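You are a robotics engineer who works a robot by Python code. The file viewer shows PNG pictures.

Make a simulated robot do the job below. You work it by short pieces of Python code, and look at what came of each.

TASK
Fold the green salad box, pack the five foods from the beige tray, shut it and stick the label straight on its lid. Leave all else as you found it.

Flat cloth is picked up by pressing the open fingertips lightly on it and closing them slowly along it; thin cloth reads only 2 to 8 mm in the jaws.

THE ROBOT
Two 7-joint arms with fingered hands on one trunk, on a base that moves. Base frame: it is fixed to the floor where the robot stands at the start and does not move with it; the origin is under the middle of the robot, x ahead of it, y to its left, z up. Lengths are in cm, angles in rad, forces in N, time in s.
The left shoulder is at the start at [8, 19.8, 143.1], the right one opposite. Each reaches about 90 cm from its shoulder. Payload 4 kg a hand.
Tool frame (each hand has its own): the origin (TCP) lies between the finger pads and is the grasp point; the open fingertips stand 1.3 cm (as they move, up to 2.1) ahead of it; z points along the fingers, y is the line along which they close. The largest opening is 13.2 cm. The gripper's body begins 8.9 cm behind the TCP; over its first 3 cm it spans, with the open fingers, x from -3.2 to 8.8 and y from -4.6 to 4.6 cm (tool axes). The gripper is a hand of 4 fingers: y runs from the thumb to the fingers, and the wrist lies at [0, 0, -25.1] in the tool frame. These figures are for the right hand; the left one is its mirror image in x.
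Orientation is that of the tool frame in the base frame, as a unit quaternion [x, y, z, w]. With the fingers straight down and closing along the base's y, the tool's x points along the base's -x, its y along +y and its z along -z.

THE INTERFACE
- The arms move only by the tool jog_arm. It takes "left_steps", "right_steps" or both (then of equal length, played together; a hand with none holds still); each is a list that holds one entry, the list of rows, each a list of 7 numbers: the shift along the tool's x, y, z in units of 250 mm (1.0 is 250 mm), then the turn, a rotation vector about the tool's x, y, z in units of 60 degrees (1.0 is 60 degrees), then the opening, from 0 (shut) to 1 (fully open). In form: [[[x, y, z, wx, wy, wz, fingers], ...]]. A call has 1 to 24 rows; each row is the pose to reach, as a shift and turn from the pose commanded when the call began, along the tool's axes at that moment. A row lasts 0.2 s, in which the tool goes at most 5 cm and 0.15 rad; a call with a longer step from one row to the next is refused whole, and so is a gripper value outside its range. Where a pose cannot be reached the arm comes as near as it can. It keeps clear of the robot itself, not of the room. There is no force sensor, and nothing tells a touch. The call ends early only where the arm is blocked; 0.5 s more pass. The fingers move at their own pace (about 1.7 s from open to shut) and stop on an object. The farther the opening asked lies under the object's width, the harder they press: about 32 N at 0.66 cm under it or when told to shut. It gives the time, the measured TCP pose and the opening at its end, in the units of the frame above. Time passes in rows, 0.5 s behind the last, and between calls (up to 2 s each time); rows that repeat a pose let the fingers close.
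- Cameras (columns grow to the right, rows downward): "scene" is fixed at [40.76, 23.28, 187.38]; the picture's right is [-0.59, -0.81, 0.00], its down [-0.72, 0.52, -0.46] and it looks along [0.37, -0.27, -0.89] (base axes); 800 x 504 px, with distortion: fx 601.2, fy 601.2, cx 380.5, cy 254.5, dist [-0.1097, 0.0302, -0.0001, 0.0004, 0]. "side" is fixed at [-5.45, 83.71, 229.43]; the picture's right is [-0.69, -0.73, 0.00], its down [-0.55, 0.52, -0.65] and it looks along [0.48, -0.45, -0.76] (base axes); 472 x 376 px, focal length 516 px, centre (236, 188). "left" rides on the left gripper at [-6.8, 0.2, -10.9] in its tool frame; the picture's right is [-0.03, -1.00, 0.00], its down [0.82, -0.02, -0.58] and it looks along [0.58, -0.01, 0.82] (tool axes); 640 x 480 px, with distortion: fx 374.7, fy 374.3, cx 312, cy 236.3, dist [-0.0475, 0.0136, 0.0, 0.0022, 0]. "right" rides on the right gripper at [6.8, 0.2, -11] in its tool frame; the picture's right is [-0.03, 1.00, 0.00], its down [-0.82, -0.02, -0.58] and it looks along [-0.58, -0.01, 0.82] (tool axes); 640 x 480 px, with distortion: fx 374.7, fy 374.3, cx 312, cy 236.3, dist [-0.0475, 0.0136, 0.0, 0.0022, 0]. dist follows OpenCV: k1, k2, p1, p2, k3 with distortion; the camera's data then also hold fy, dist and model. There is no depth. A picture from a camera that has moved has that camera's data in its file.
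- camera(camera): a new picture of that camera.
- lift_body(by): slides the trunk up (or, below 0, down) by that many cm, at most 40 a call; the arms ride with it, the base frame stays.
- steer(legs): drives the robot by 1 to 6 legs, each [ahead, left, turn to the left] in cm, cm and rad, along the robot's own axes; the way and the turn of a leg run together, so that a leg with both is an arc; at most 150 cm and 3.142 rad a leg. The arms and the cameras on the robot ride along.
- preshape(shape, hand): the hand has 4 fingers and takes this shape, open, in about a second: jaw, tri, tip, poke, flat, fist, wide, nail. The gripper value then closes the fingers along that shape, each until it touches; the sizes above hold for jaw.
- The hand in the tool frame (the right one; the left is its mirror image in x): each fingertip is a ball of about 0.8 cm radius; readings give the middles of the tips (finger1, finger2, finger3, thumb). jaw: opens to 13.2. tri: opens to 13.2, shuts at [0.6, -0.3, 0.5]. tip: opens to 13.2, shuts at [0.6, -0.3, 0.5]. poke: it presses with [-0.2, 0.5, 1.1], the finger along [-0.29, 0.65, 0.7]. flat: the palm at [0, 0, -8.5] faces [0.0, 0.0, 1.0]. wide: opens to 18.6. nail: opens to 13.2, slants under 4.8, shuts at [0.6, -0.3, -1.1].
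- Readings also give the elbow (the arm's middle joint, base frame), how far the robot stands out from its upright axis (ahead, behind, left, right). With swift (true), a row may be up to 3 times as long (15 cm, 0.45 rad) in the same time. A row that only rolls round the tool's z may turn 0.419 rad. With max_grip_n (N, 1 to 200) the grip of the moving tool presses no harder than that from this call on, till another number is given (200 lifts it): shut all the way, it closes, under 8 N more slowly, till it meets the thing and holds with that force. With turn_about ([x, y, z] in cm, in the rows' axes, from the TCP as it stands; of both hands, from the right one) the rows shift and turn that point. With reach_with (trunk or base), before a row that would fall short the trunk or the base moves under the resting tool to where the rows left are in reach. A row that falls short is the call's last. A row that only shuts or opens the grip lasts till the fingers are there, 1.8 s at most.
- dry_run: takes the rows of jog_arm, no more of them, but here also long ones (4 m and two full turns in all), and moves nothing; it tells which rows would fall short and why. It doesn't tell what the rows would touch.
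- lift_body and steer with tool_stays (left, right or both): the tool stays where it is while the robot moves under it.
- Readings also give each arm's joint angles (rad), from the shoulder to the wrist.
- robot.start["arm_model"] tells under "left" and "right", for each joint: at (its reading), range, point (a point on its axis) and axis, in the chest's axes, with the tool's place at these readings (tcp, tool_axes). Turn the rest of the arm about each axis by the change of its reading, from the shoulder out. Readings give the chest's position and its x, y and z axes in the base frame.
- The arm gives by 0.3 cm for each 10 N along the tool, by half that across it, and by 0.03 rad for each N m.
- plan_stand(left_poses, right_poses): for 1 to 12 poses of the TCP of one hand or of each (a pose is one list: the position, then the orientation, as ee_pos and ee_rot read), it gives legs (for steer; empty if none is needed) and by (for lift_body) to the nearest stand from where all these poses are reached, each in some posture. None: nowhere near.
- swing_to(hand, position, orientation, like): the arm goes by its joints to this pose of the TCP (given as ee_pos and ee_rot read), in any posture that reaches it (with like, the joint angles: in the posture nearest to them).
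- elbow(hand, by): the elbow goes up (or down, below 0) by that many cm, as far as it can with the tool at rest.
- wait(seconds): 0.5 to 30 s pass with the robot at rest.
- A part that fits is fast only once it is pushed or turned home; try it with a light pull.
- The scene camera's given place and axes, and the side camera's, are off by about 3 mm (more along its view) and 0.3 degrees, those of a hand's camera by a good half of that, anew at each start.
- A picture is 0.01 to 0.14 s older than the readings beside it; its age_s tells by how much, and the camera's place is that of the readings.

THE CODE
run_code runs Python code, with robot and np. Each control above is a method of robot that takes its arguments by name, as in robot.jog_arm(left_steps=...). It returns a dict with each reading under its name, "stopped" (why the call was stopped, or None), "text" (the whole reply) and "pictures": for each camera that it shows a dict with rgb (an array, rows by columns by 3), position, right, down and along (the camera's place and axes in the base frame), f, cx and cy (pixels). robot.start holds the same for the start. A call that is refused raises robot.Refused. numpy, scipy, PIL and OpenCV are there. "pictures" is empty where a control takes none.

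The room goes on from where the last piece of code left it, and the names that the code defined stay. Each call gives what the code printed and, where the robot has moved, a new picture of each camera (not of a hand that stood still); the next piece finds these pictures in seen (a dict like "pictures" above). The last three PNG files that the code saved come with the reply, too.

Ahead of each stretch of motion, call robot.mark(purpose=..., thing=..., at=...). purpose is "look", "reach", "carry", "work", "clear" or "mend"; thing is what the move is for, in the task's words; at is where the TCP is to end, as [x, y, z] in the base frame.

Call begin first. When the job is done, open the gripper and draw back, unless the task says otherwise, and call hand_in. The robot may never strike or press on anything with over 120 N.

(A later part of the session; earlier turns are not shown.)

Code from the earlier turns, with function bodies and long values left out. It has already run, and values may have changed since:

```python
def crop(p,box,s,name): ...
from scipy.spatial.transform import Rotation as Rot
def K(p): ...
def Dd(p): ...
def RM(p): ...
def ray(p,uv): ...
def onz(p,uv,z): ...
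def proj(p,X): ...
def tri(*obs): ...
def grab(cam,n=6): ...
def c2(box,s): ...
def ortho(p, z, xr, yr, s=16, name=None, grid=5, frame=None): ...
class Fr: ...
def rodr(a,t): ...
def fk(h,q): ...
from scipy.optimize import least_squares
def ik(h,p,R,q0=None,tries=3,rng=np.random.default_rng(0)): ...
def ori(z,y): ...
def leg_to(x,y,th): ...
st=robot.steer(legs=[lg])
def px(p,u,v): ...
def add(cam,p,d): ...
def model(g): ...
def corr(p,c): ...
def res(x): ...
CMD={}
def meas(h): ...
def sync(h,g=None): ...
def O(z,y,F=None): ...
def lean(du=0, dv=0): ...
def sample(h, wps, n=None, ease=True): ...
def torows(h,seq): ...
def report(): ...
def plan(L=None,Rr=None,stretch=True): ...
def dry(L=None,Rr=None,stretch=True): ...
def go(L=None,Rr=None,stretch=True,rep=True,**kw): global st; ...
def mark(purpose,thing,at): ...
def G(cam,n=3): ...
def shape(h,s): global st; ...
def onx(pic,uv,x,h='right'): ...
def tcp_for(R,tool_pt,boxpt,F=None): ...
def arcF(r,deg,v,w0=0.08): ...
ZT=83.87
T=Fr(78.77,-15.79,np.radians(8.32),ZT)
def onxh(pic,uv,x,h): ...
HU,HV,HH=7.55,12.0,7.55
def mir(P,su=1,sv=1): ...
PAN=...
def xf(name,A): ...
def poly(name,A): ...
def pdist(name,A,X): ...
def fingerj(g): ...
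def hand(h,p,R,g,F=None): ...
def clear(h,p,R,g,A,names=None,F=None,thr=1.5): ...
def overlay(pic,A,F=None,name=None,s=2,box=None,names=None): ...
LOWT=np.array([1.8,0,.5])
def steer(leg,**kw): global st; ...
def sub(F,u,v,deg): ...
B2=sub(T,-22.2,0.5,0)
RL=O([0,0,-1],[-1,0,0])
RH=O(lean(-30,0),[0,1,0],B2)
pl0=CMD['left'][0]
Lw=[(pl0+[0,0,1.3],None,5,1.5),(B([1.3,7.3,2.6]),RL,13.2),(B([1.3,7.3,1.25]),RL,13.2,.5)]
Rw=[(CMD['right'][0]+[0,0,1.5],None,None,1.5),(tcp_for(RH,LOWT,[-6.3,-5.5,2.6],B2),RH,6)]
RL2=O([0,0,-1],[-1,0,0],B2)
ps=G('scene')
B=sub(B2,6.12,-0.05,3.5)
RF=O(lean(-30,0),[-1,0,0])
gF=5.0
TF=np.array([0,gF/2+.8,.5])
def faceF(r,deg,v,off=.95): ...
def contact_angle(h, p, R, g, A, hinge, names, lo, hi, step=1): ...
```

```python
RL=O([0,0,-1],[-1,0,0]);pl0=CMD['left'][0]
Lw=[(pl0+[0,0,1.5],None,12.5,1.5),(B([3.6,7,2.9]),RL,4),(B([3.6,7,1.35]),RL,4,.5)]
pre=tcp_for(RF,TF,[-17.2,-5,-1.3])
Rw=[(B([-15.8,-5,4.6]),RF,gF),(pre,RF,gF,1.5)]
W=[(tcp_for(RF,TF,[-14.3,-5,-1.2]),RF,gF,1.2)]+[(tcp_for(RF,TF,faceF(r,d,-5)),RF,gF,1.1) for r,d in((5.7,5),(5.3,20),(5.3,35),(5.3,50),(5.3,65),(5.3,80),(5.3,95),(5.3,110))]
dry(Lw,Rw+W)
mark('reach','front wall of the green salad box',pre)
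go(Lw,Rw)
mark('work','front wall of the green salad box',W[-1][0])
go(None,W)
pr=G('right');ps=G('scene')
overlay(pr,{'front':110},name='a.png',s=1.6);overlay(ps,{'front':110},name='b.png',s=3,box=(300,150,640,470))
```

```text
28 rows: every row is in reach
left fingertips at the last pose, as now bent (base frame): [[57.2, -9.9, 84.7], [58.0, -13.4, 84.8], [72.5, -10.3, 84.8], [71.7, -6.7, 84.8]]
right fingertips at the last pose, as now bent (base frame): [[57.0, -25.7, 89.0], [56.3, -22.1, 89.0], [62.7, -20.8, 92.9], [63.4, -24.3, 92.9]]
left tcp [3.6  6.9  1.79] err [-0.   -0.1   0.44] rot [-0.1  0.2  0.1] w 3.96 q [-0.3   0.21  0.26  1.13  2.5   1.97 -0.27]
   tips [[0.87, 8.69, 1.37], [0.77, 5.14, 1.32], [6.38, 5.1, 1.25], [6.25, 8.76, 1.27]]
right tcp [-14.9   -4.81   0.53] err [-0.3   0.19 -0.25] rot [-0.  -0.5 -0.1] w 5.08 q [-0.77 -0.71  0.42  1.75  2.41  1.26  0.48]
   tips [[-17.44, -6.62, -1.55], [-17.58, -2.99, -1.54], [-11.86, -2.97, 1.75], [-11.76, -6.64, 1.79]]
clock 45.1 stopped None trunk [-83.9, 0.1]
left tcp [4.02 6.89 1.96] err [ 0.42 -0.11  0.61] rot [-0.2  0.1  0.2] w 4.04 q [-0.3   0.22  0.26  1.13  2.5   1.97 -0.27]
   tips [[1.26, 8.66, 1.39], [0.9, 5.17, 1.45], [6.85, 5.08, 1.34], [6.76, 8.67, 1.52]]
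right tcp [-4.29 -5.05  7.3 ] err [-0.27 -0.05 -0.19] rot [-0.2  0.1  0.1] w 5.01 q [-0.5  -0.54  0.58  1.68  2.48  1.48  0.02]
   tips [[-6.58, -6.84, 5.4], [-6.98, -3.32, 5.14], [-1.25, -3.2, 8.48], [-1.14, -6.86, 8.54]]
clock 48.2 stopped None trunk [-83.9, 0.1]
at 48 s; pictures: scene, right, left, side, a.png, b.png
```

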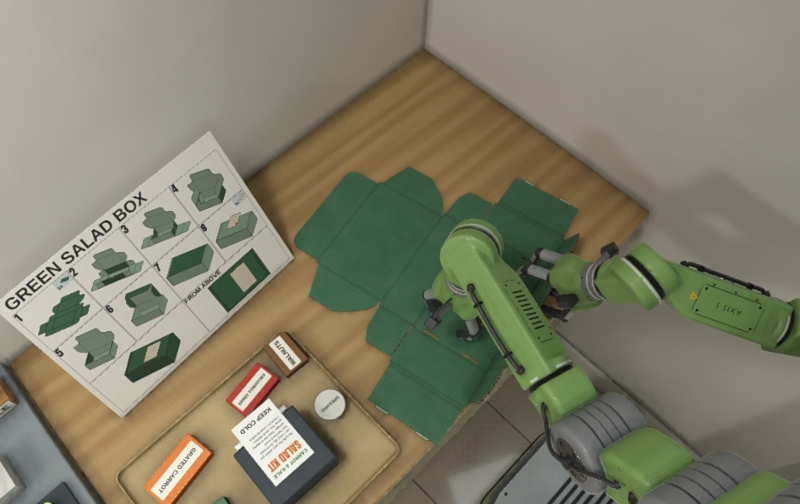

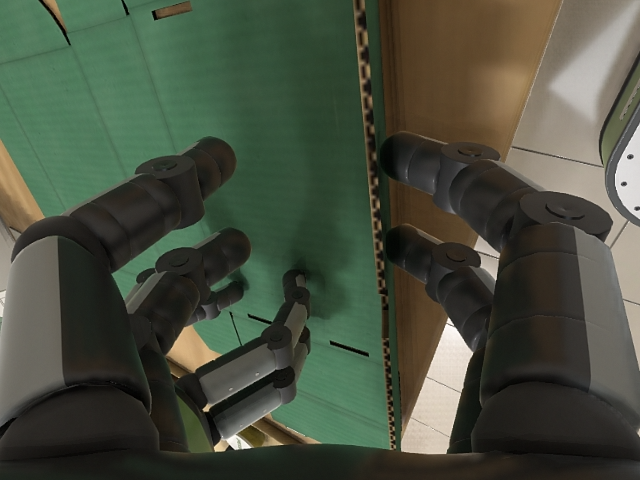

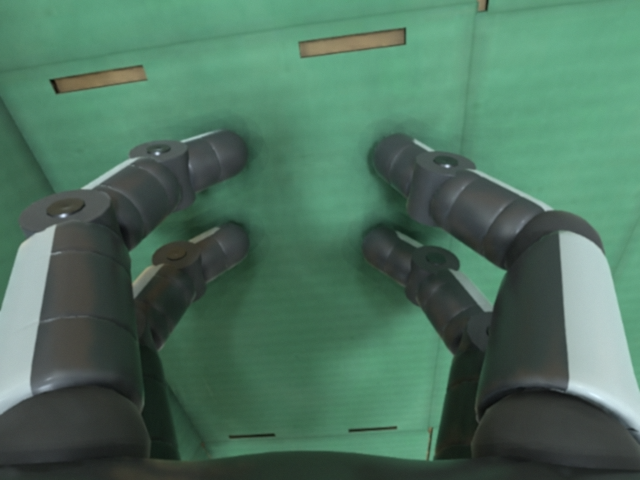

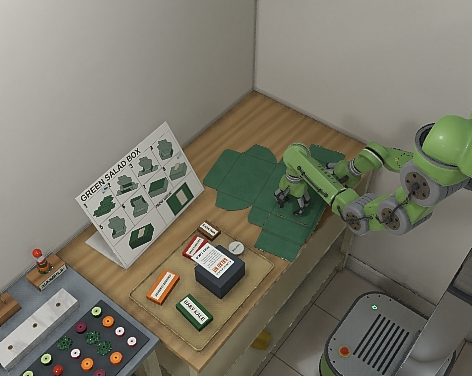

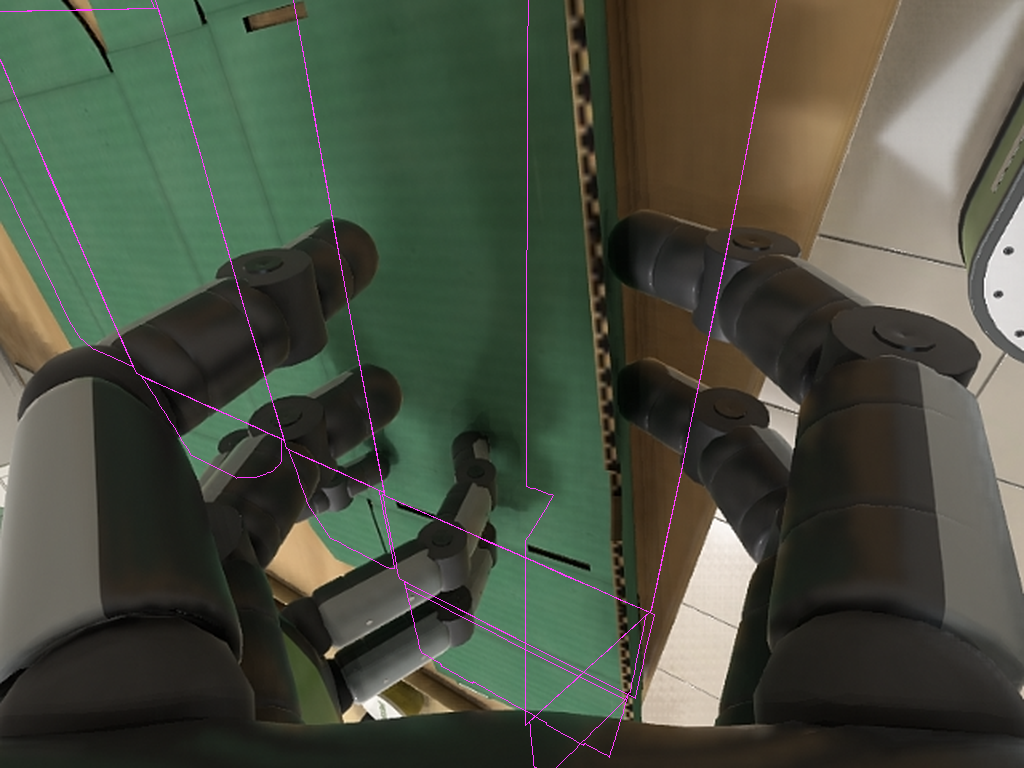

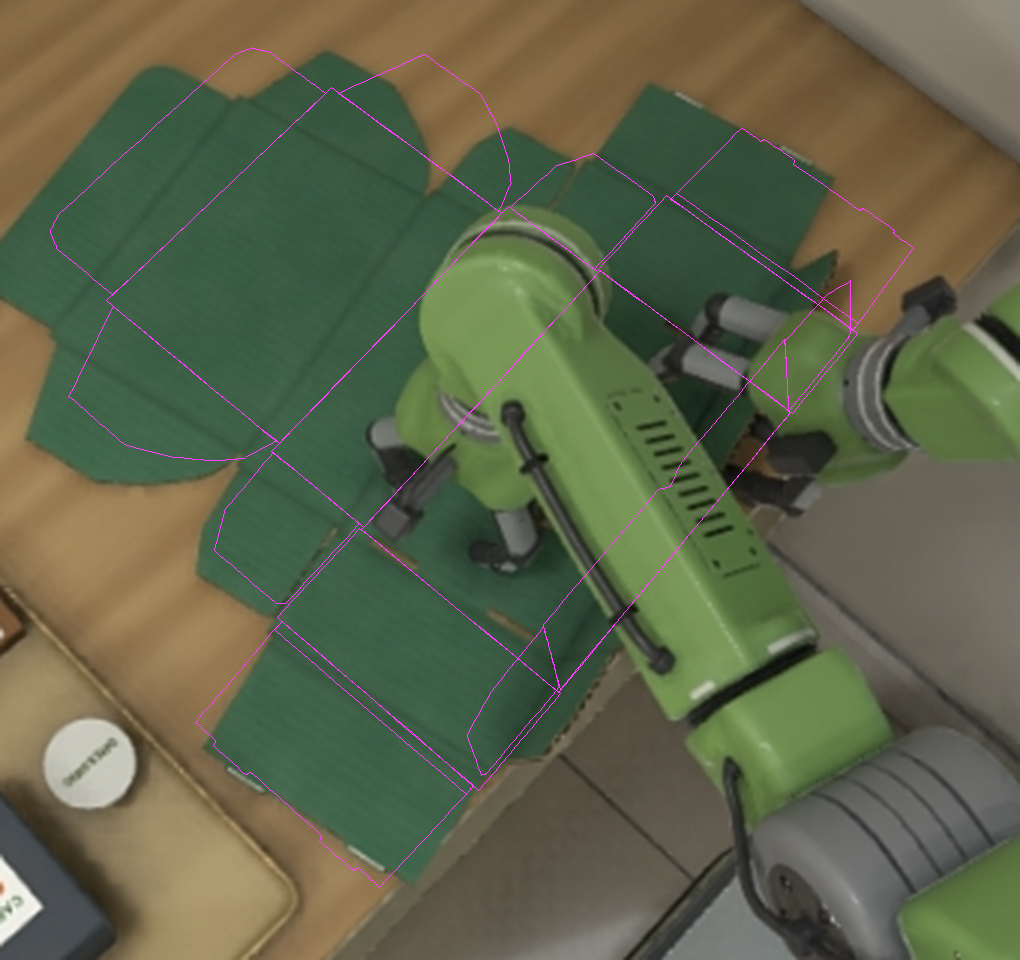

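```python
from scipy.ndimage import map_coordinates
def cardness(pic):
    a=pic['rgb'].astype(float)+1;r,g,b=a[...,0],a[...,1],a[...,2]
    return np.clip(((g-r)/(g+r)-.04)/.10,0,1)*np.clip(((b-r)/(b+r)+.14)/.08,0,1)
def edgepts(A,names):
    out=[]
    for n in names:
        P=np.array(PAN[n][3],float);c=P.mean(0)
        for a,b in zip(P,np.roll(P,-1,0)):
            L=np.linalg.norm(b-a)
            if L<1: continue
            t=(b-a)/L;nn=np.array([t[1],-t[0]]);nn*=np.sign(nn@((a+b)/2-c))
            for s in np.arange(.5,L-.4,.6): q=a+t*s;out.append((n,q,t,nn))
    return out
def fit(pics,F,A,free=(),names=None,rng=(8,4,2.5),pose=True,verbose=True):
    A=dict(A);E=edgepts(A,names or list(PAN));nm=np.array([e[0] for e in E])
    Q=np.array([[*e[1],0] for e in E]);Tt=np.array([[*e[2],0] for e in E]);Nn=np.array([[*e[3],0] for e in E])
    def world(x,Q):
        F2=sub(F,*x[:3]) if pose else F;A2={**A,**dict(zip(free,x[3:]))};W_=np.zeros_like(Q)
        for n in set(nm): R,t=xf(n,A2);W_[nm==n]=Q[nm==n]@R.T+t
        return F2(W_)
    x=np.r_[0,0,0,[A.get(k,0) for k in free]].astype(float);x00=x.copy();CM=[cardness(p) for p in pics]
    for rg in rng:
        M=[]
        for p,C in zip(pics,CM):
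            W_=world(x,Q);Xc=(W_-p['position'])@RM(p).T;ok=(Xc[:,2]>2)&(np.hypot(Xc[:,0],Xc[:,1])<1.2*Xc[:,2])
            uv=proj(p,W_);t=proj(p,world(x,Q+.2*Tt))-uv;o=proj(p,world(x,Q+.2*Nn))-uv
            n=np.c_[t[:,1],-t[:,0]]/np.linalg.norm(t,axis=1)[:,None];n*=np.sign((n*o).sum(1))[:,None]
            k=rg*np.clip(p['f']/np.maximum(Xc[:,2],2)/5.5,1,4);ss=np.linspace(-1,1,41)[None]*(k[:,None]+2)
            g=uv[:,None]+n[:,None]*ss[...,None];v=map_coordinates(C,[g[...,1],g[...,0]],order=1,cval=np.nan)
            lum=map_coordinates(p['rgb'][...,0].astype(float)-p['rgb'][...,1],[g[...,1],g[...,0]],order=1,cval=np.nan)
            cr=(v[:,:-1]>=.5)&(v[:,1:]<.5);ok&=(cr.sum(1)==1)&(v[:,:3].min(1)>.6)&(v[:,-3:].max(1)<.3)&(lum[:,-3:].min(1)>3)&np.isfinite(v).all(1)
            i=cr.argmax(1);ar=np.arange(len(i));fr_=(v[ar,i]-.5)/np.maximum(v[ar,i]-v[ar,i+1],1e-6);s=ss[ar,i]+fr_*(ss[:,1]-ss[:,0])
            M.append((p,ok,uv+n*s[:,None],n,np.maximum(Xc[:,2],15)/p['f']))
        def f(x):
            W_=world(x,Q);return np.concatenate([((proj(p,W_[ok])-m[ok])*n[ok]).sum(1)*w[ok] for p,ok,m,n,w in M if ok.any()]+[(x-x00)*.004])
        r=least_squares(f,x,loss='soft_l1',f_scale=.08);x=r.x
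    if verbose: print('fit',x.round(2),'n',[int(m[1].sum()) for m in M],'med',np.median(abs(r.fun)).round(3))
    return (sub(F,*x[:3]) if pose else F),{**A,**{k:round(float(v),1) for k,v in zip(free,x[3:])}}
def vpt(n,uv,A): R,t=xf(n,A);return R@np.array([*uv,0.])+t
def fitpts(obs,F,A,free=(),pose=True):
    # obs: (pic,panel,(u,v) flat,pixel)
    def st_(x): return (sub(F,*x[:3]) if pose else F),{**A,**dict(zip(free,x[3:]))}
    x0=np.r_[0,0,0,[A.get(k,0) for k in free]].astype(float)
    def f(x):
        F2,A2=st_(x);return np.concatenate([proj(p,F2(vpt(n,q,A2)))[0]-px_ for p,n,q,px_ in obs]+[(x-x0)*.01])
    r=least_squares(f,x0);print('fitpts',r.x.round(2),r.fun[:2*len(obs)].round(1));return st_(r.x)
f_=c2((300,150),3)
B3,A=fitpts([(ps,'inR',(7,-27.45),f_(651,84)),(ps,'inR',(-7,-27.45),f_(834,178)),(ps,'inL',(7,27.45),f_(203,746)),(ps,'inL',(-7,27.45),f_(413,882)),(ps,'dustR',(27,-17.55),f_(327,51)),(ps,'dustL',(27,17.55),f_(27,438))],B,{'front':80})
B3,A=fit([ps,pr],B3,A,names=['inL','inR','dustL','dustR','tuck','earBL','earBR'])
B=B3
X=B.inv(T([[-25.2,v,0] for v in(-20,0,20)]));print(X,np.degrees(B.th-T.th),T.inv(B.o))
for a in (75,80,85,90): print(a,proj(pr,B([vpt('front',(-15.12,v),{'front':a}) for v in(-9,-6,-3,5)])).round().tolist())
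overlay(ps,{'front':82},name='b.png',s=3,box=(280,150,640,470));overlay(pr,{'front':82},name='a.png',s=1.6);report()
```

```text
fitpts [ 2.81 -0.06  8.58] [-0.4 -0.2 -0.4  0.4  0.5  0.1 -0.3  0.1  0.6 -0.4  0.1  0. ]
fit [-0.05  0.06  0.06] n [217, 35] med 0.083
[[-15.931 -17.656   0.   ]
 [-11.724   1.896   0.   ]
 [ -7.517  21.449   0.   ]] 12.143383594053896 [-13.339   0.613   0.   ]
75 [[337.0, 55.0], [349.0, 164.0], [358.0, 248.0], [374.0, 397.0]]
80 [[313.0, 58.0], [328.0, 165.0], [339.0, 248.0], [360.0, 394.0]]
85 [[291.0, 61.0], [308.0, 165.0], [322.0, 246.0], [346.0, 391.0]]
90 [[271.0, 63.0], [290.0, 164.0], [305.0, 243.0], [333.0, 387.0]]
left tcp [2.3  6.63 1.96] err [ 0.4  -0.17  0.61] rot [-0.2  0.1  0.2] w 4.04 q [-0.3   0.22  0.26  1.13  2.5   1.97 -0.27]
   tips [[-0.17, 8.79, 1.39], [-1.05, 5.39, 1.45], [4.82, 4.41, 1.34], [5.27, 7.97, 1.52]]
right tcp [-7.71 -3.93  7.3 ] err [-0.27 -0.01 -0.19] rot [-0.2  0.2  0.1] w 5.01 q [-0.5  -0.54  0.58  1.68  2.48  1.48  0.02]
   tips [[-10.25, -5.36, 5.4], [-10.11, -1.82, 5.14], [-4.43, -2.55, 8.48], [-4.87, -6.2, 8.54]]
clock 48.2 stopped None trunk [-83.9, 0.1]
at 48 s; pictures: b.png, a.png
```

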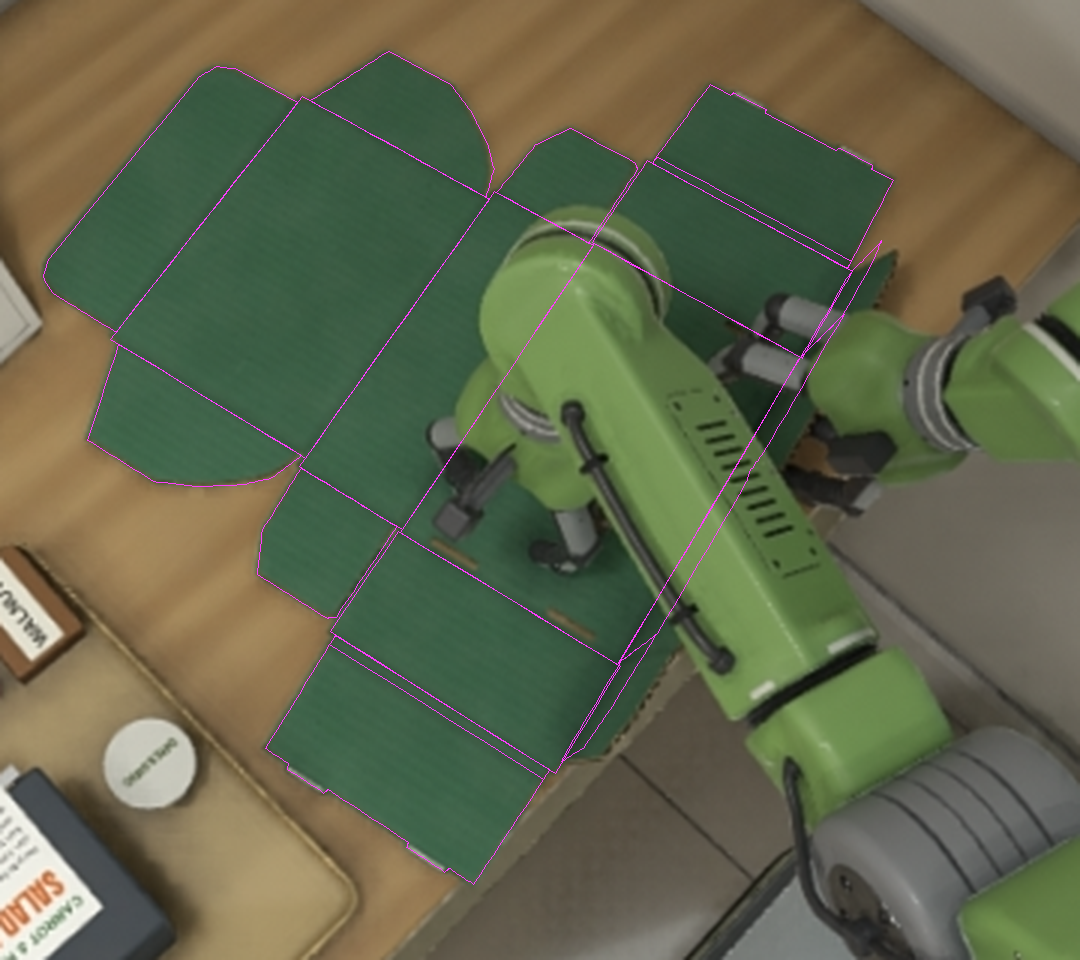

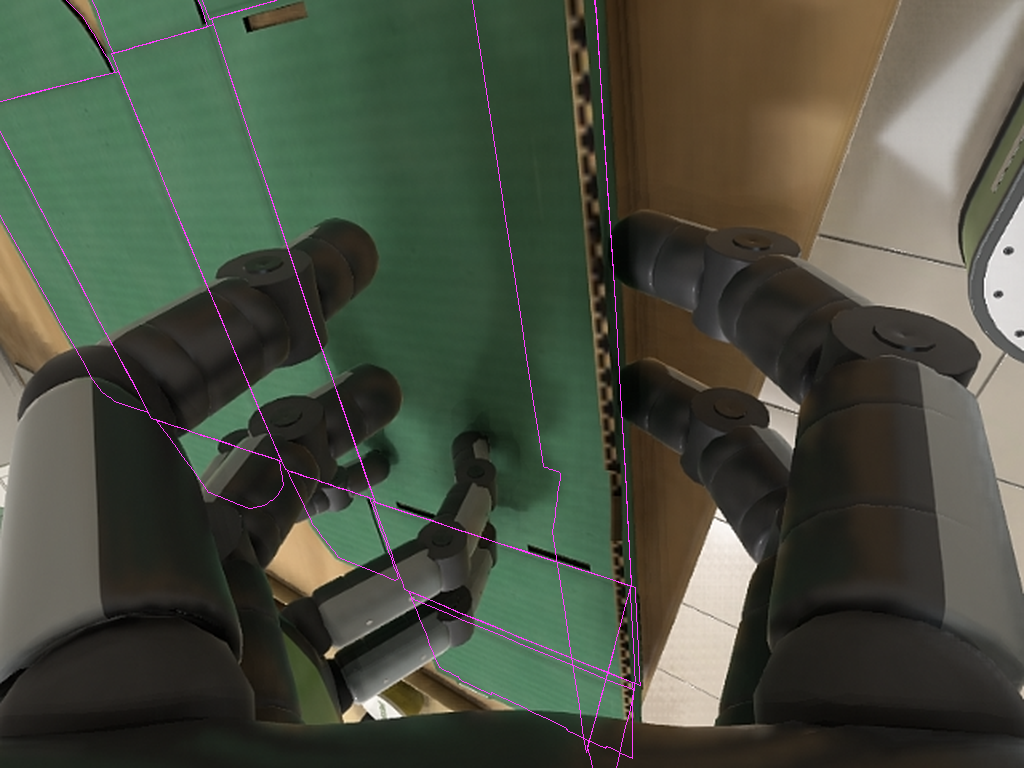

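```python
RF=O(lean(-30,0),[-1,0,0])
mark('work','front wall of the green salad box',tcp_for(RF,TF,faceF(6.2,115,-4,1.0)))
go([(CMD['left'][0]+[0,0,-.5],None,None,.3)],rep=False)
W=[(tcp_for(RF,TF,faceF(r,d,-4,1.0)),RF,gF,.7) for r,d in((6.0,72),(6.2,85),(6.2,100),(6.2,115))]
go(None,W)
def frontang(pr,F,rows=(60,110,200,330)):
    # find the brown cut edge of the wall in the hand picture
    a=pr['rgb'].astype(float);out=[]
    return out
pr=G('right');ps=G('scene')
B,A=fit([ps],B,{'front':110},names=['inL','inR','dustL','dustR','tuck','earBL','earBR'])
overlay(pr,{'front':112},name='a.png',s=1.6)
```

```text
left tcp [2.13 6.47 1.84] err [ 0.24 -0.33  0.99] rot [-0.4  0.   0.3] w 4.01 q [-0.3   0.22  0.26  1.12  2.51  1.96 -0.26]
   tips [[-0.23, 8.64, 1.35], [-0.91, 5.1, 1.36], [4.61, 4.26, 1.31], [5.1, 7.82, 1.4]]
right tcp [-3.59 -3.86  8.45] err [-0.36  0.14  0.23] rot [-0.2 -0.1  0.2] w 5.07 q [-0.4  -0.43  0.6   1.59  2.62  1.48 -0.24]
   tips [[-6.17, -5.65, 6.19], [-6.11, -2.06, 6.35], [-0.42, -2.05, 9.58], [-0.44, -5.67, 9.7]]
clock 51.4 stopped None trunk [-83.9, 0.1]
fit [ 0.31 -0.13  1.35] n [217] med 0.071
at 51 s; pictures: scene, right, side, a.png
```

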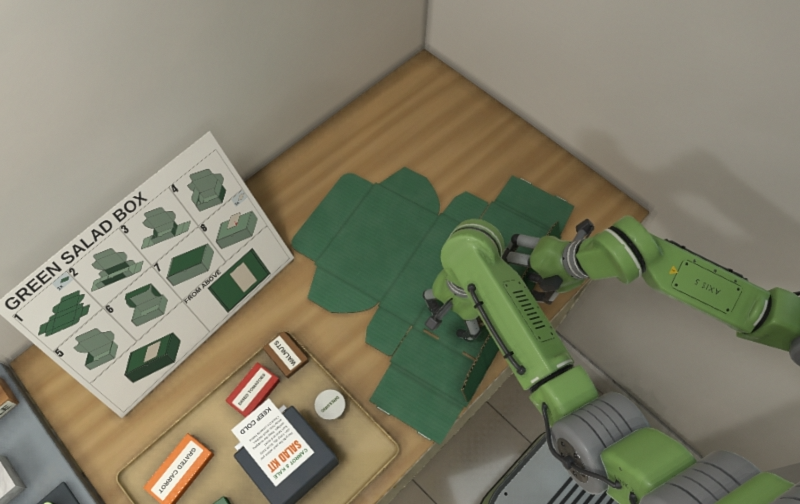

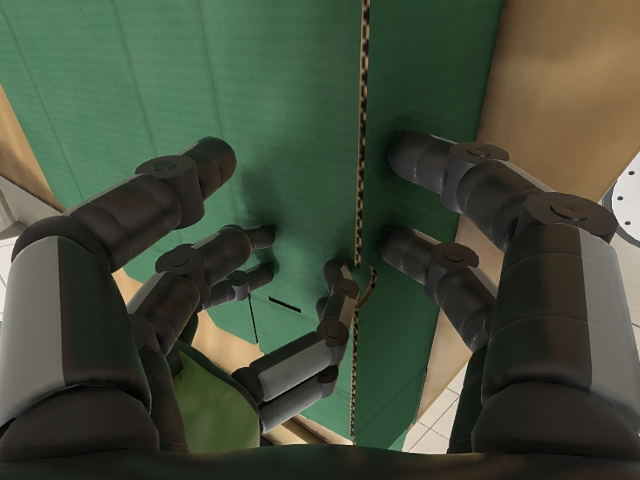

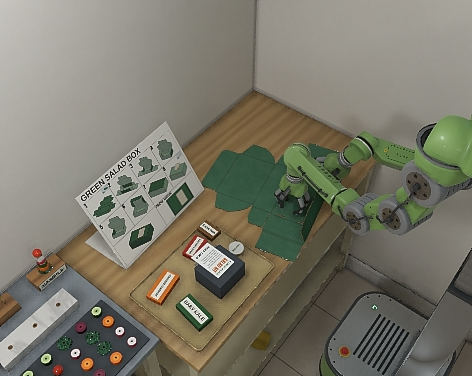

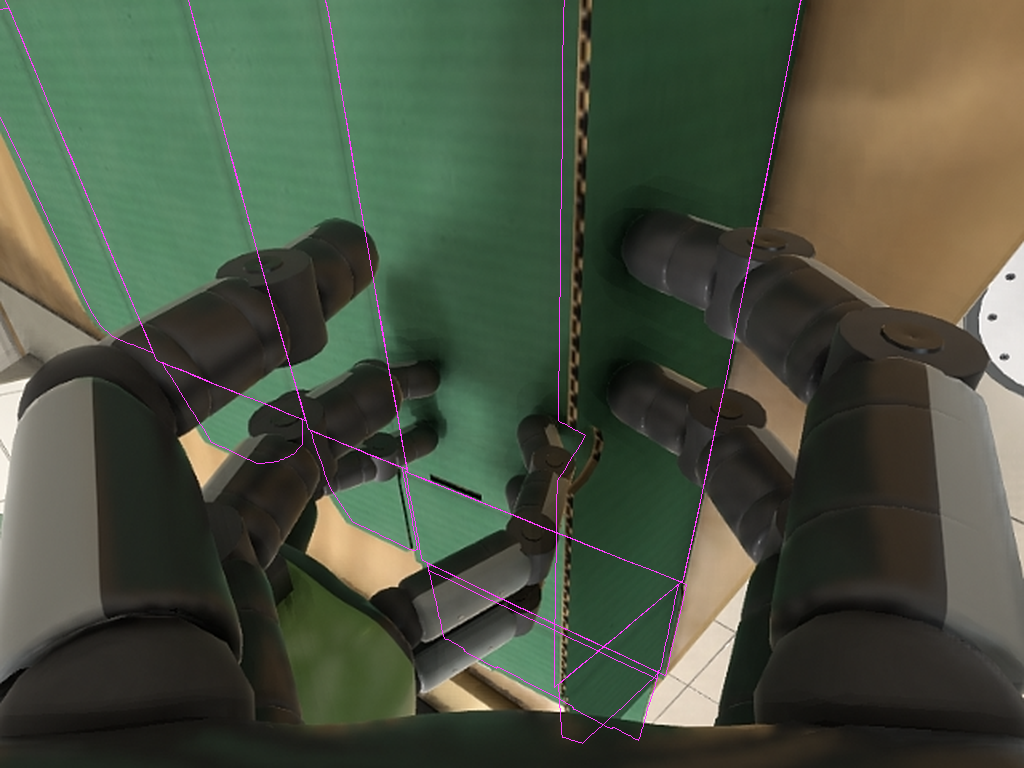

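```python
W=[(tcp_for(RF,TF,faceF(r,d,-4,1.0)),RF,gF,1.2) for r,d in((6.2,98),(6.2,85),(6.2,72))]
mark('work','front wall of the green salad box',W[-1][0])
go(None,W)
pr=G('right');overlay(pr,{'front':85},name='a.png',s=1.6)
for a in (75,80,85,90,95,100): print(a,proj(pr,B([vpt('front',(-15.12,v),{'front':a}) for v in(-9,-6,-3,5)])).round().tolist())
```

```text
left tcp [2.02 6.6  1.88] err [ 0.28 -0.29  1.03] rot [-0.5  0.1  0.2] w 3.96 q [-0.3   0.22  0.26  1.12  2.51  1.96 -0.26]
   tips [[-0.46, 8.82, 1.39], [-1.05, 5.31, 1.41], [4.44, 4.33, 1.35], [5.02, 7.87, 1.43]]
right tcp [-8.03 -3.85  8.02] err [-0.22  0.22  0.25] rot [-0.1 -0.2  0. ] w 4.98 q [-0.42 -0.56  0.59  1.7   2.62  1.44 -0.2 ]
   tips [[-10.65, -5.57, 5.75], [-10.38, -1.99, 5.9], [-4.82, -2.08, 9.22], [-4.93, -5.75, 9.27]]
clock 52.7 stopped None trunk [-83.9, 0.1]
75 [[361.0, 55.0], [359.0, 161.0], [357.0, 241.0], [353.0, 378.0]]
80 [[337.0, 55.0], [338.0, 159.0], [338.0, 238.0], [339.0, 374.0]]
85 [[314.0, 54.0], [318.0, 157.0], [321.0, 235.0], [326.0, 370.0]]
90 [[294.0, 54.0], [300.0, 154.0], [305.0, 231.0], [314.0, 365.0]]
95 [[275.0, 53.0], [284.0, 151.0], [291.0, 226.0], [303.0, 359.0]]
100 [[259.0, 52.0], [269.0, 147.0], [278.0, 221.0], [293.0, 353.0]]
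at 53 s; pictures: scene, right, side, a.png
```

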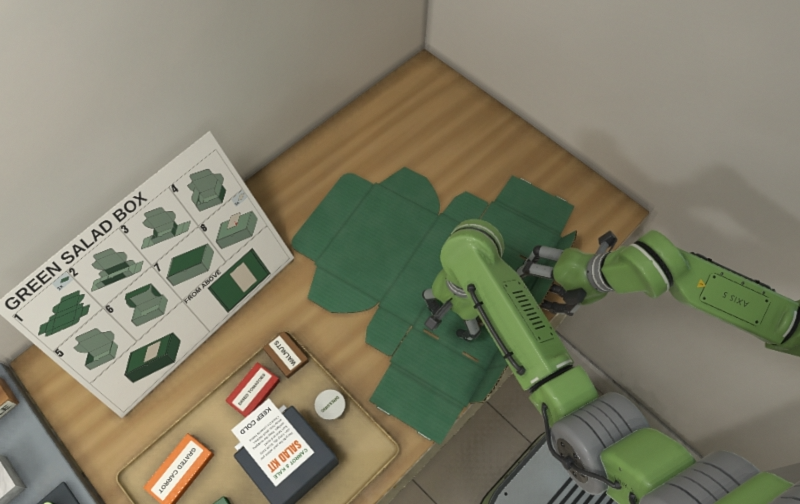

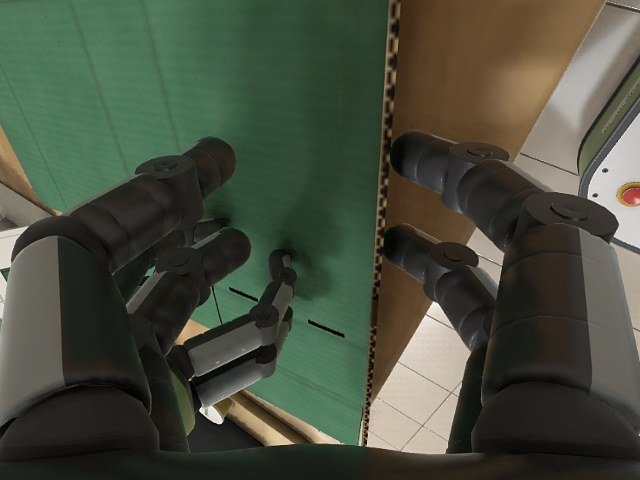

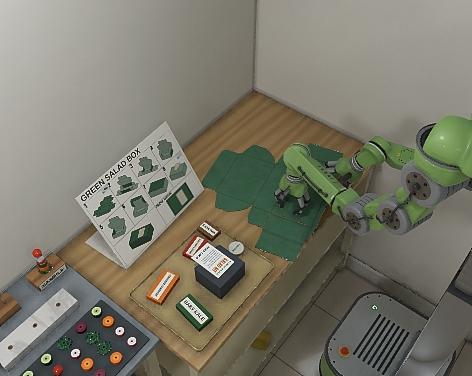

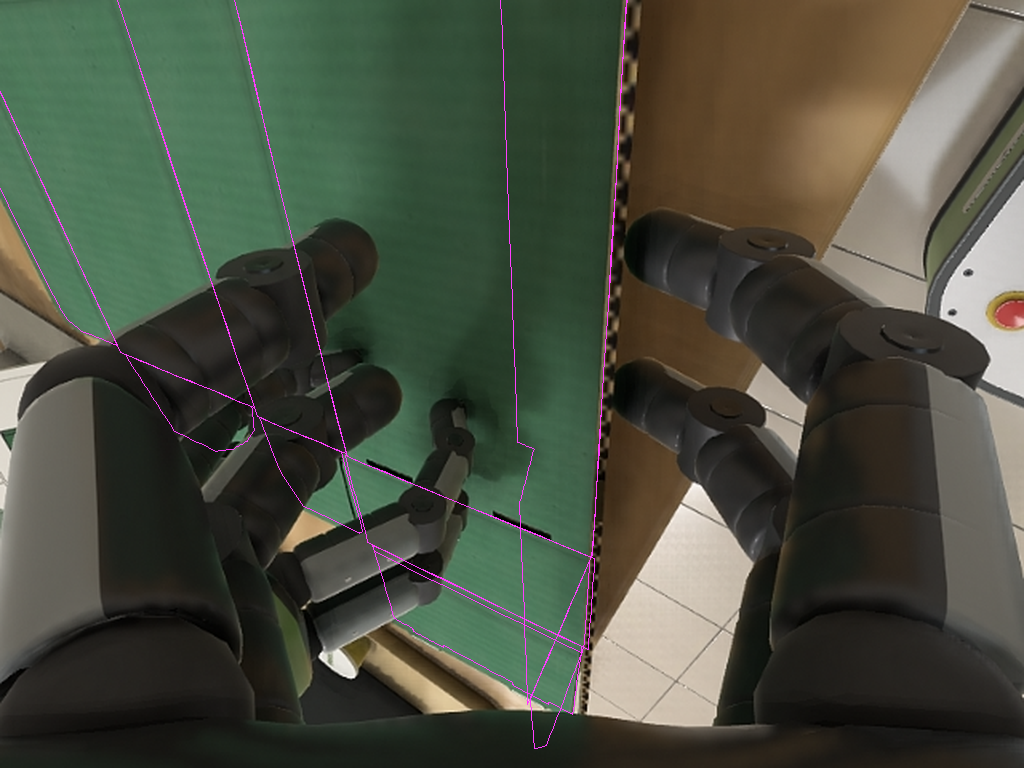

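```python
W=[(tcp_for(RF,TF,faceF(r,d,-4,1.0)),RF,gF,1.2) for r,d in((6.2,58),(6.2,45),(6.2,34))]
mark('look','front wall of the green salad box',W[-1][0])
go(None,W)
pr=G('right');overlay(pr,{'front':50},name='a.png',s=1.6)
for a in range(30,75,5): print(a,proj(pr,B([vpt('front',(-15.12,v),{'front':a}) for v in(-9,-6,-3,5)])).round().tolist())
```

```text
left tcp [1.97 6.6  1.89] err [ 0.22 -0.29  1.04] rot [-0.3  0.1  0.2] w 3.94 q [-0.3   0.22  0.26  1.12  2.51  1.96 -0.27]
   tips [[-0.45, 8.91, 1.49], [-0.97, 5.29, 1.37], [4.39, 4.33, 1.36], [4.97, 7.87, 1.45]]
right tcp [-11.12  -4.1    4.87] err [-0.48 -0.04  0.05] rot [-0.1 -0.4  0. ] w 5.04 q [-0.44 -0.62  0.53  1.72  2.65  1.32 -0.13]
   tips [[-13.75, -5.83, 2.59], [-13.59, -2.31, 2.66], [-7.92, -2.33, 6.07], [-8.03, -6.0, 6.13]]
clock 54.1 stopped None trunk [-83.9, 0.1]
30 [[430.0, 65.0], [418.0, 172.0], [408.0, 252.0], [391.0, 388.0]]
35 [[410.0, 68.0], [400.0, 177.0], [392.0, 258.0], [379.0, 395.0]]
40 [[387.0, 71.0], [380.0, 182.0], [375.0, 263.0], [366.0, 400.0]]
45 [[362.0, 74.0], [359.0, 186.0], [357.0, 268.0], [353.0, 404.0]]
50 [[336.0, 76.0], [337.0, 189.0], [337.0, 271.0], [339.0, 407.0]]
55 [[308.0, 78.0], [313.0, 191.0], [317.0, 273.0], [324.0, 409.0]]
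60 [[280.0, 80.0], [290.0, 193.0], [297.0, 275.0], [310.0, 410.0]]
65 [[253.0, 81.0], [267.0, 193.0], [277.0, 275.0], [295.0, 410.0]]
70 [[226.0, 82.0], [244.0, 193.0], [257.0, 274.0], [281.0, 408.0]]
at 54 s; pictures: scene, right, side, a.png
```

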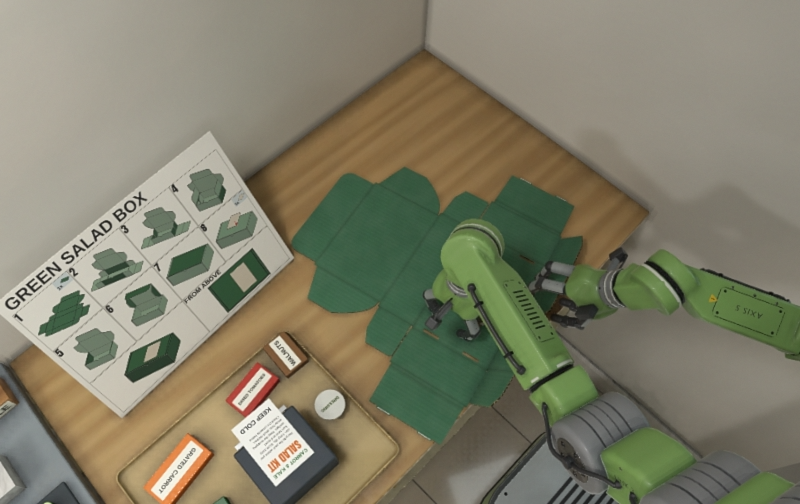

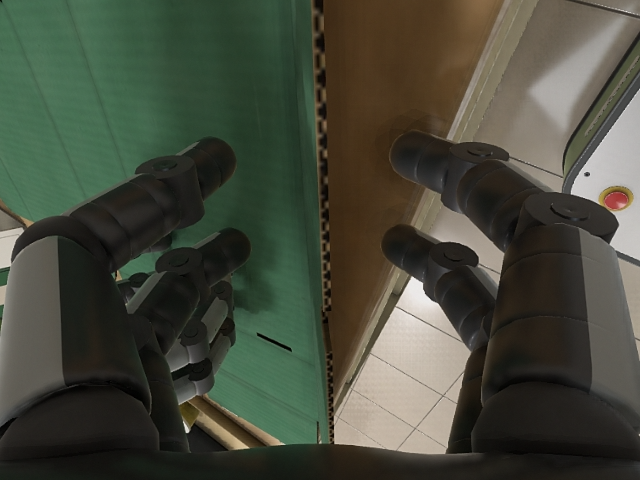

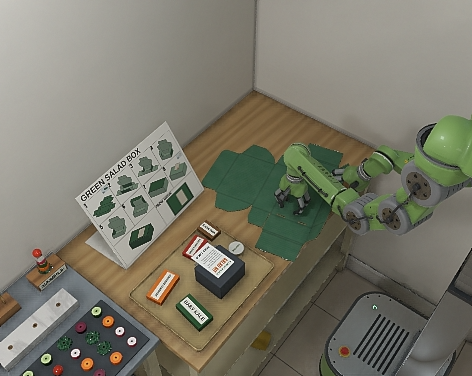

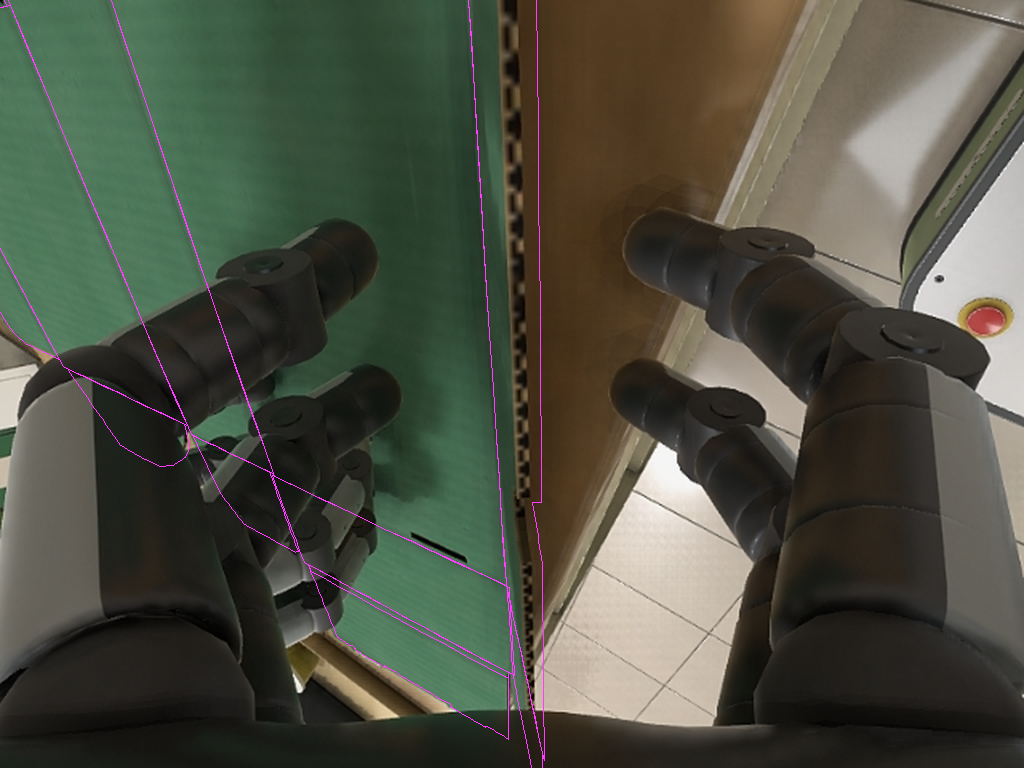

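```python
RL=O([0,0,-1],[-1,0,0]);RF=O(lean(-30,0),[-1,0,0])
print(clear('left',B([6.2,6.5,1.8]),RL,4,{'front':150},thr=2.5))
for d in(135,150): print(clear('right',tcp_for(RF,TF,faceF(6.2,d,-4,1.0)),RF,gF,{'front':d}))
pl0=CMD['left'][0]
Lw=[(pl0+[0,0,1.7],None,4,1.2),(B([6.2,6.5,2.5]),RL,4,2.5),(B([6.2,6.5,.85]),RL,4,.6)]
W=[(tcp_for(RF,TF,faceF(6.2,d,-4,1.0)),RF,gF,1.0) for d in(65,80,95,110,125,140,152)]
dry(Lw,W)
mark('reach','green salad box',Lw[-1][0])
go(Lw,[(tcp_for(RF,TF,faceF(6.2,52,-4,1.0)),RF,gF)])
mark('work','front wall of the green salad box',W[-1][0])
go(None,W)
pr=G('right');ps=G('scene')
B,A=fit([ps],B,{'front':150},names=['inL','inR','dustL','dustR','tuck','earBL','earBR'])
overlay(pr,{'front':148},name='a.png',s=1.6)
for a in range(135,160,5): print(a,proj(pr,B([vpt('front',(-15.12,v),{'front':a}) for v in(-9,-6,-3,5)])).round().tolist())
```

```text
{'base': (0.3, 'F3.0'), 'front': (1.77, 'F1.4'), 'back': (0.3, 'T3.0')}
{'front': (0.1, 'F3.0')}
{'front': (0.1, 'F3.0')}
13 rows: every row is in reach
left fingertips at the last pose, as now bent (base frame): [[66.0, -8.2, 84.3], [67.3, -11.5, 84.3], [72.4, -9.4, 84.3], [71.1, -6.1, 84.3]]
right fingertips at the last pose, as now bent (base frame): [[65.4, -23.3, 87.7], [64.1, -20.0, 87.7], [69.3, -17.9, 91.1], [70.7, -21.2, 91.1]]
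left tcp [6.58 6.13 1.78] err [ 0.38 -0.37  0.93] rot [-0.3  0.1  0.4] w 4.13 q [-0.26  0.42  0.17  0.95  2.56  1.86 -0.08]
   tips [[3.64, 7.91, 1.31], [3.81, 4.25, 1.27], [9.36, 4.33, 1.25], [9.24, 7.9, 1.31]]
right tcp [-9.71 -3.96  6.47] err [-0.16  0.04  0.02] rot [ 0.1 -0.3  0.2] w 5.04 q [-0.42 -0.6   0.56  1.73  2.66  1.38 -0.2 ]
   tips [[-12.29, -5.74, 4.19], [-12.23, -2.22, 4.27], [-6.55, -2.11, 7.67], [-6.57, -5.78, 7.72]]
clock 55.8 stopped None trunk [-83.9, 0.1]
left tcp [6.48 6.16 1.82] err [ 0.28 -0.34  0.97] rot [-0.4 -0.4  0.5] w 3.88 q [-0.26  0.41  0.17  0.95  2.56  1.84 -0.07]
   tips [[4.0, 7.96, 1.25], [3.61, 4.35, 1.32], [9.43, 4.41, 1.25], [9.3, 8.02, 1.37]]
right tcp [-0.54 -3.82  6.72] err [-0.61  0.18  0.74] rot [0.1 0.3 0.3] w 5.02 q [-0.37 -0.3   0.55  1.45  2.67  1.42 -0.28]
   tips [[-2.96, -5.65, 4.9], [-3.11, -2.0, 4.9], [2.63, -1.97, 7.89], [2.62, -5.64, 7.93]]
clock 58.5 stopped None trunk [-83.9, 0.1]
fit [ 0.68 -0.23  2.2 ] n [206] med 0.065
135 [[355.0, 35.0], [355.0, 138.0], [354.0, 217.0], [352.0, 357.0]]
140 [[348.0, 33.0], [348.0, 132.0], [348.0, 209.0], [348.0, 347.0]]
145 [[344.0, 31.0], [344.0, 126.0], [345.0, 201.0], [346.0, 336.0]]
150 [[341.0, 29.0], [342.0, 120.0], [343.0, 193.0], [344.0, 327.0]]
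155 [[341.0, 27.0], [342.0, 115.0], [342.0, 186.0], [344.0, 318.0]]
at 58 s; pictures: scene, right, left, side, a.png
```

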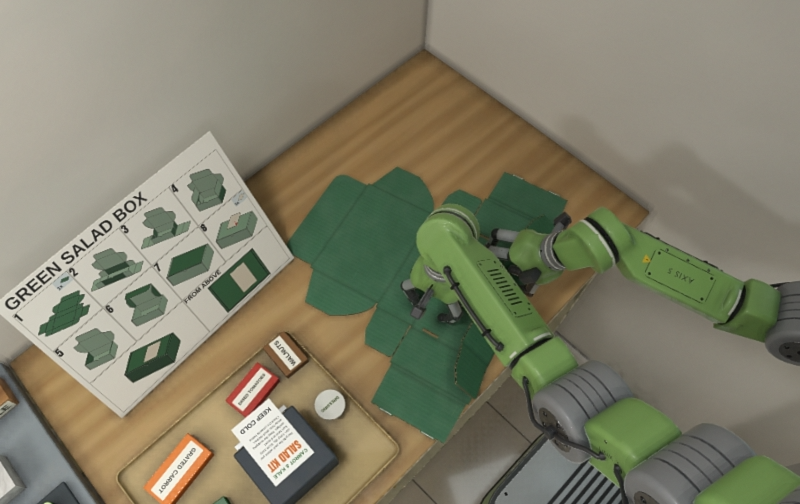

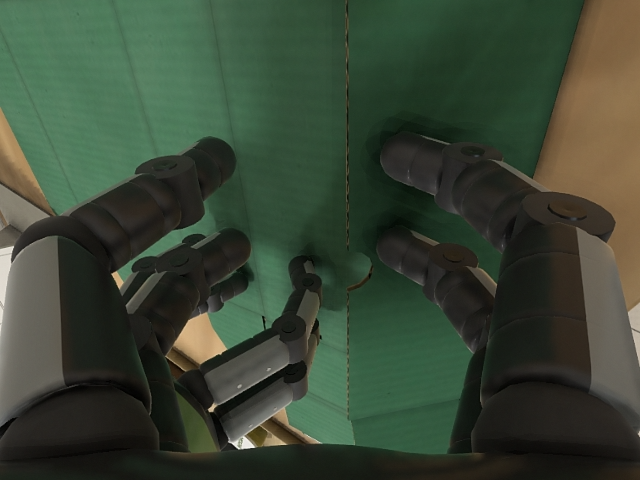

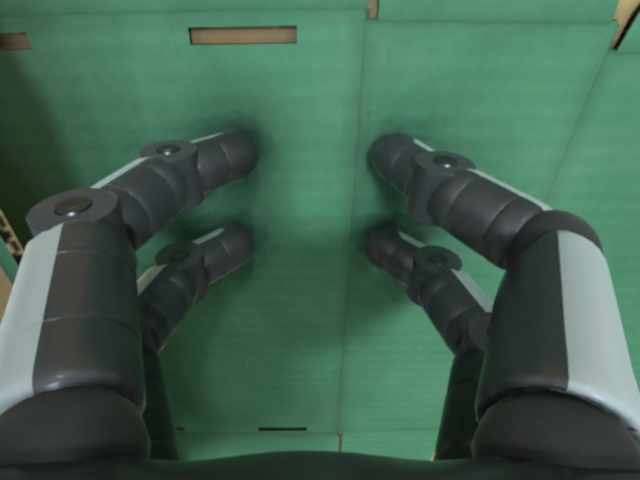

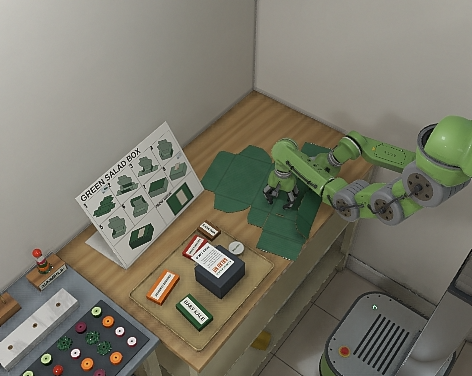

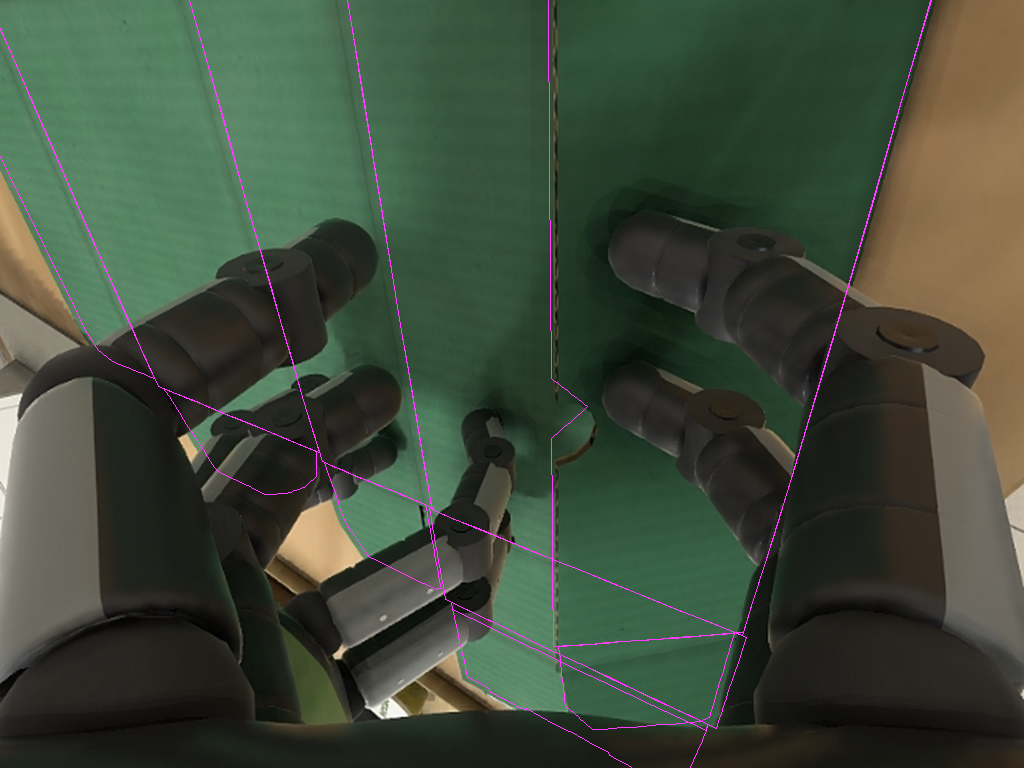

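```python
W=[(tcp_for(RF,TF,faceF(6.2,d,-4,1.0)),RF,gF,1.5) for d in(135,120,105,90,75,60)]
mark('work','front wall of the green salad box',W[-1][0])
go(None,W)
pr=G('right');ps=G('scene')
B,A=fit([ps],B,{'front':80},names=['inL','inR','dustL','dustR','tuck','earBL','earBR'])
overlay(pr,{'front':78},name='a.png',s=1.6)
for a in range(60,95,5): print(a,proj(pr,B([vpt('front',(-15.12,v),{'front':a}) for v in(-9,-6,-3,5)])).round().tolist())
```

```text
left tcp [6.1  6.15 1.93] err [ 0.33 -0.37  1.08] rot [-0.5  0.4  0.4] w 4.01 q [-0.26  0.42  0.17  0.94  2.56  1.86 -0.08]
   tips [[3.55, 8.07, 1.41], [3.19, 4.46, 1.49], [8.83, 4.18, 1.38], [8.99, 7.89, 1.44]]
right tcp [-9.13 -4.01  7.17] err [-0.22  0.09  0.12] rot [ 0.1 -0.3  0.2] w 5.07 q [-0.39 -0.56  0.57  1.7   2.66  1.4  -0.25]
   tips [[-11.83, -5.72, 5.12], [-11.64, -2.14, 5.05], [-5.9, -2.29, 8.37], [-6.06, -5.96, 8.42]]
clock 60.4 stopped None trunk [-83.9, 0.1]
fit [ 0.01 -0.    0.04] n [212] med 0.079
60 [[386.0, 51.0], [381.0, 162.0], [377.0, 245.0], [370.0, 386.0]]
65 [[360.0, 53.0], [359.0, 163.0], [358.0, 246.0], [355.0, 386.0]]
70 [[334.0, 54.0], [336.0, 163.0], [338.0, 245.0], [341.0, 385.0]]
75 [[309.0, 54.0], [315.0, 162.0], [319.0, 244.0], [327.0, 383.0]]
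80 [[285.0, 55.0], [294.0, 161.0], [301.0, 241.0], [314.0, 379.0]]
85 [[263.0, 55.0], [275.0, 159.0], [284.0, 238.0], [301.0, 375.0]]
90 [[243.0, 55.0], [258.0, 156.0], [269.0, 234.0], [289.0, 370.0]]
at 60 s; pictures: scene, right, side, a.png
```

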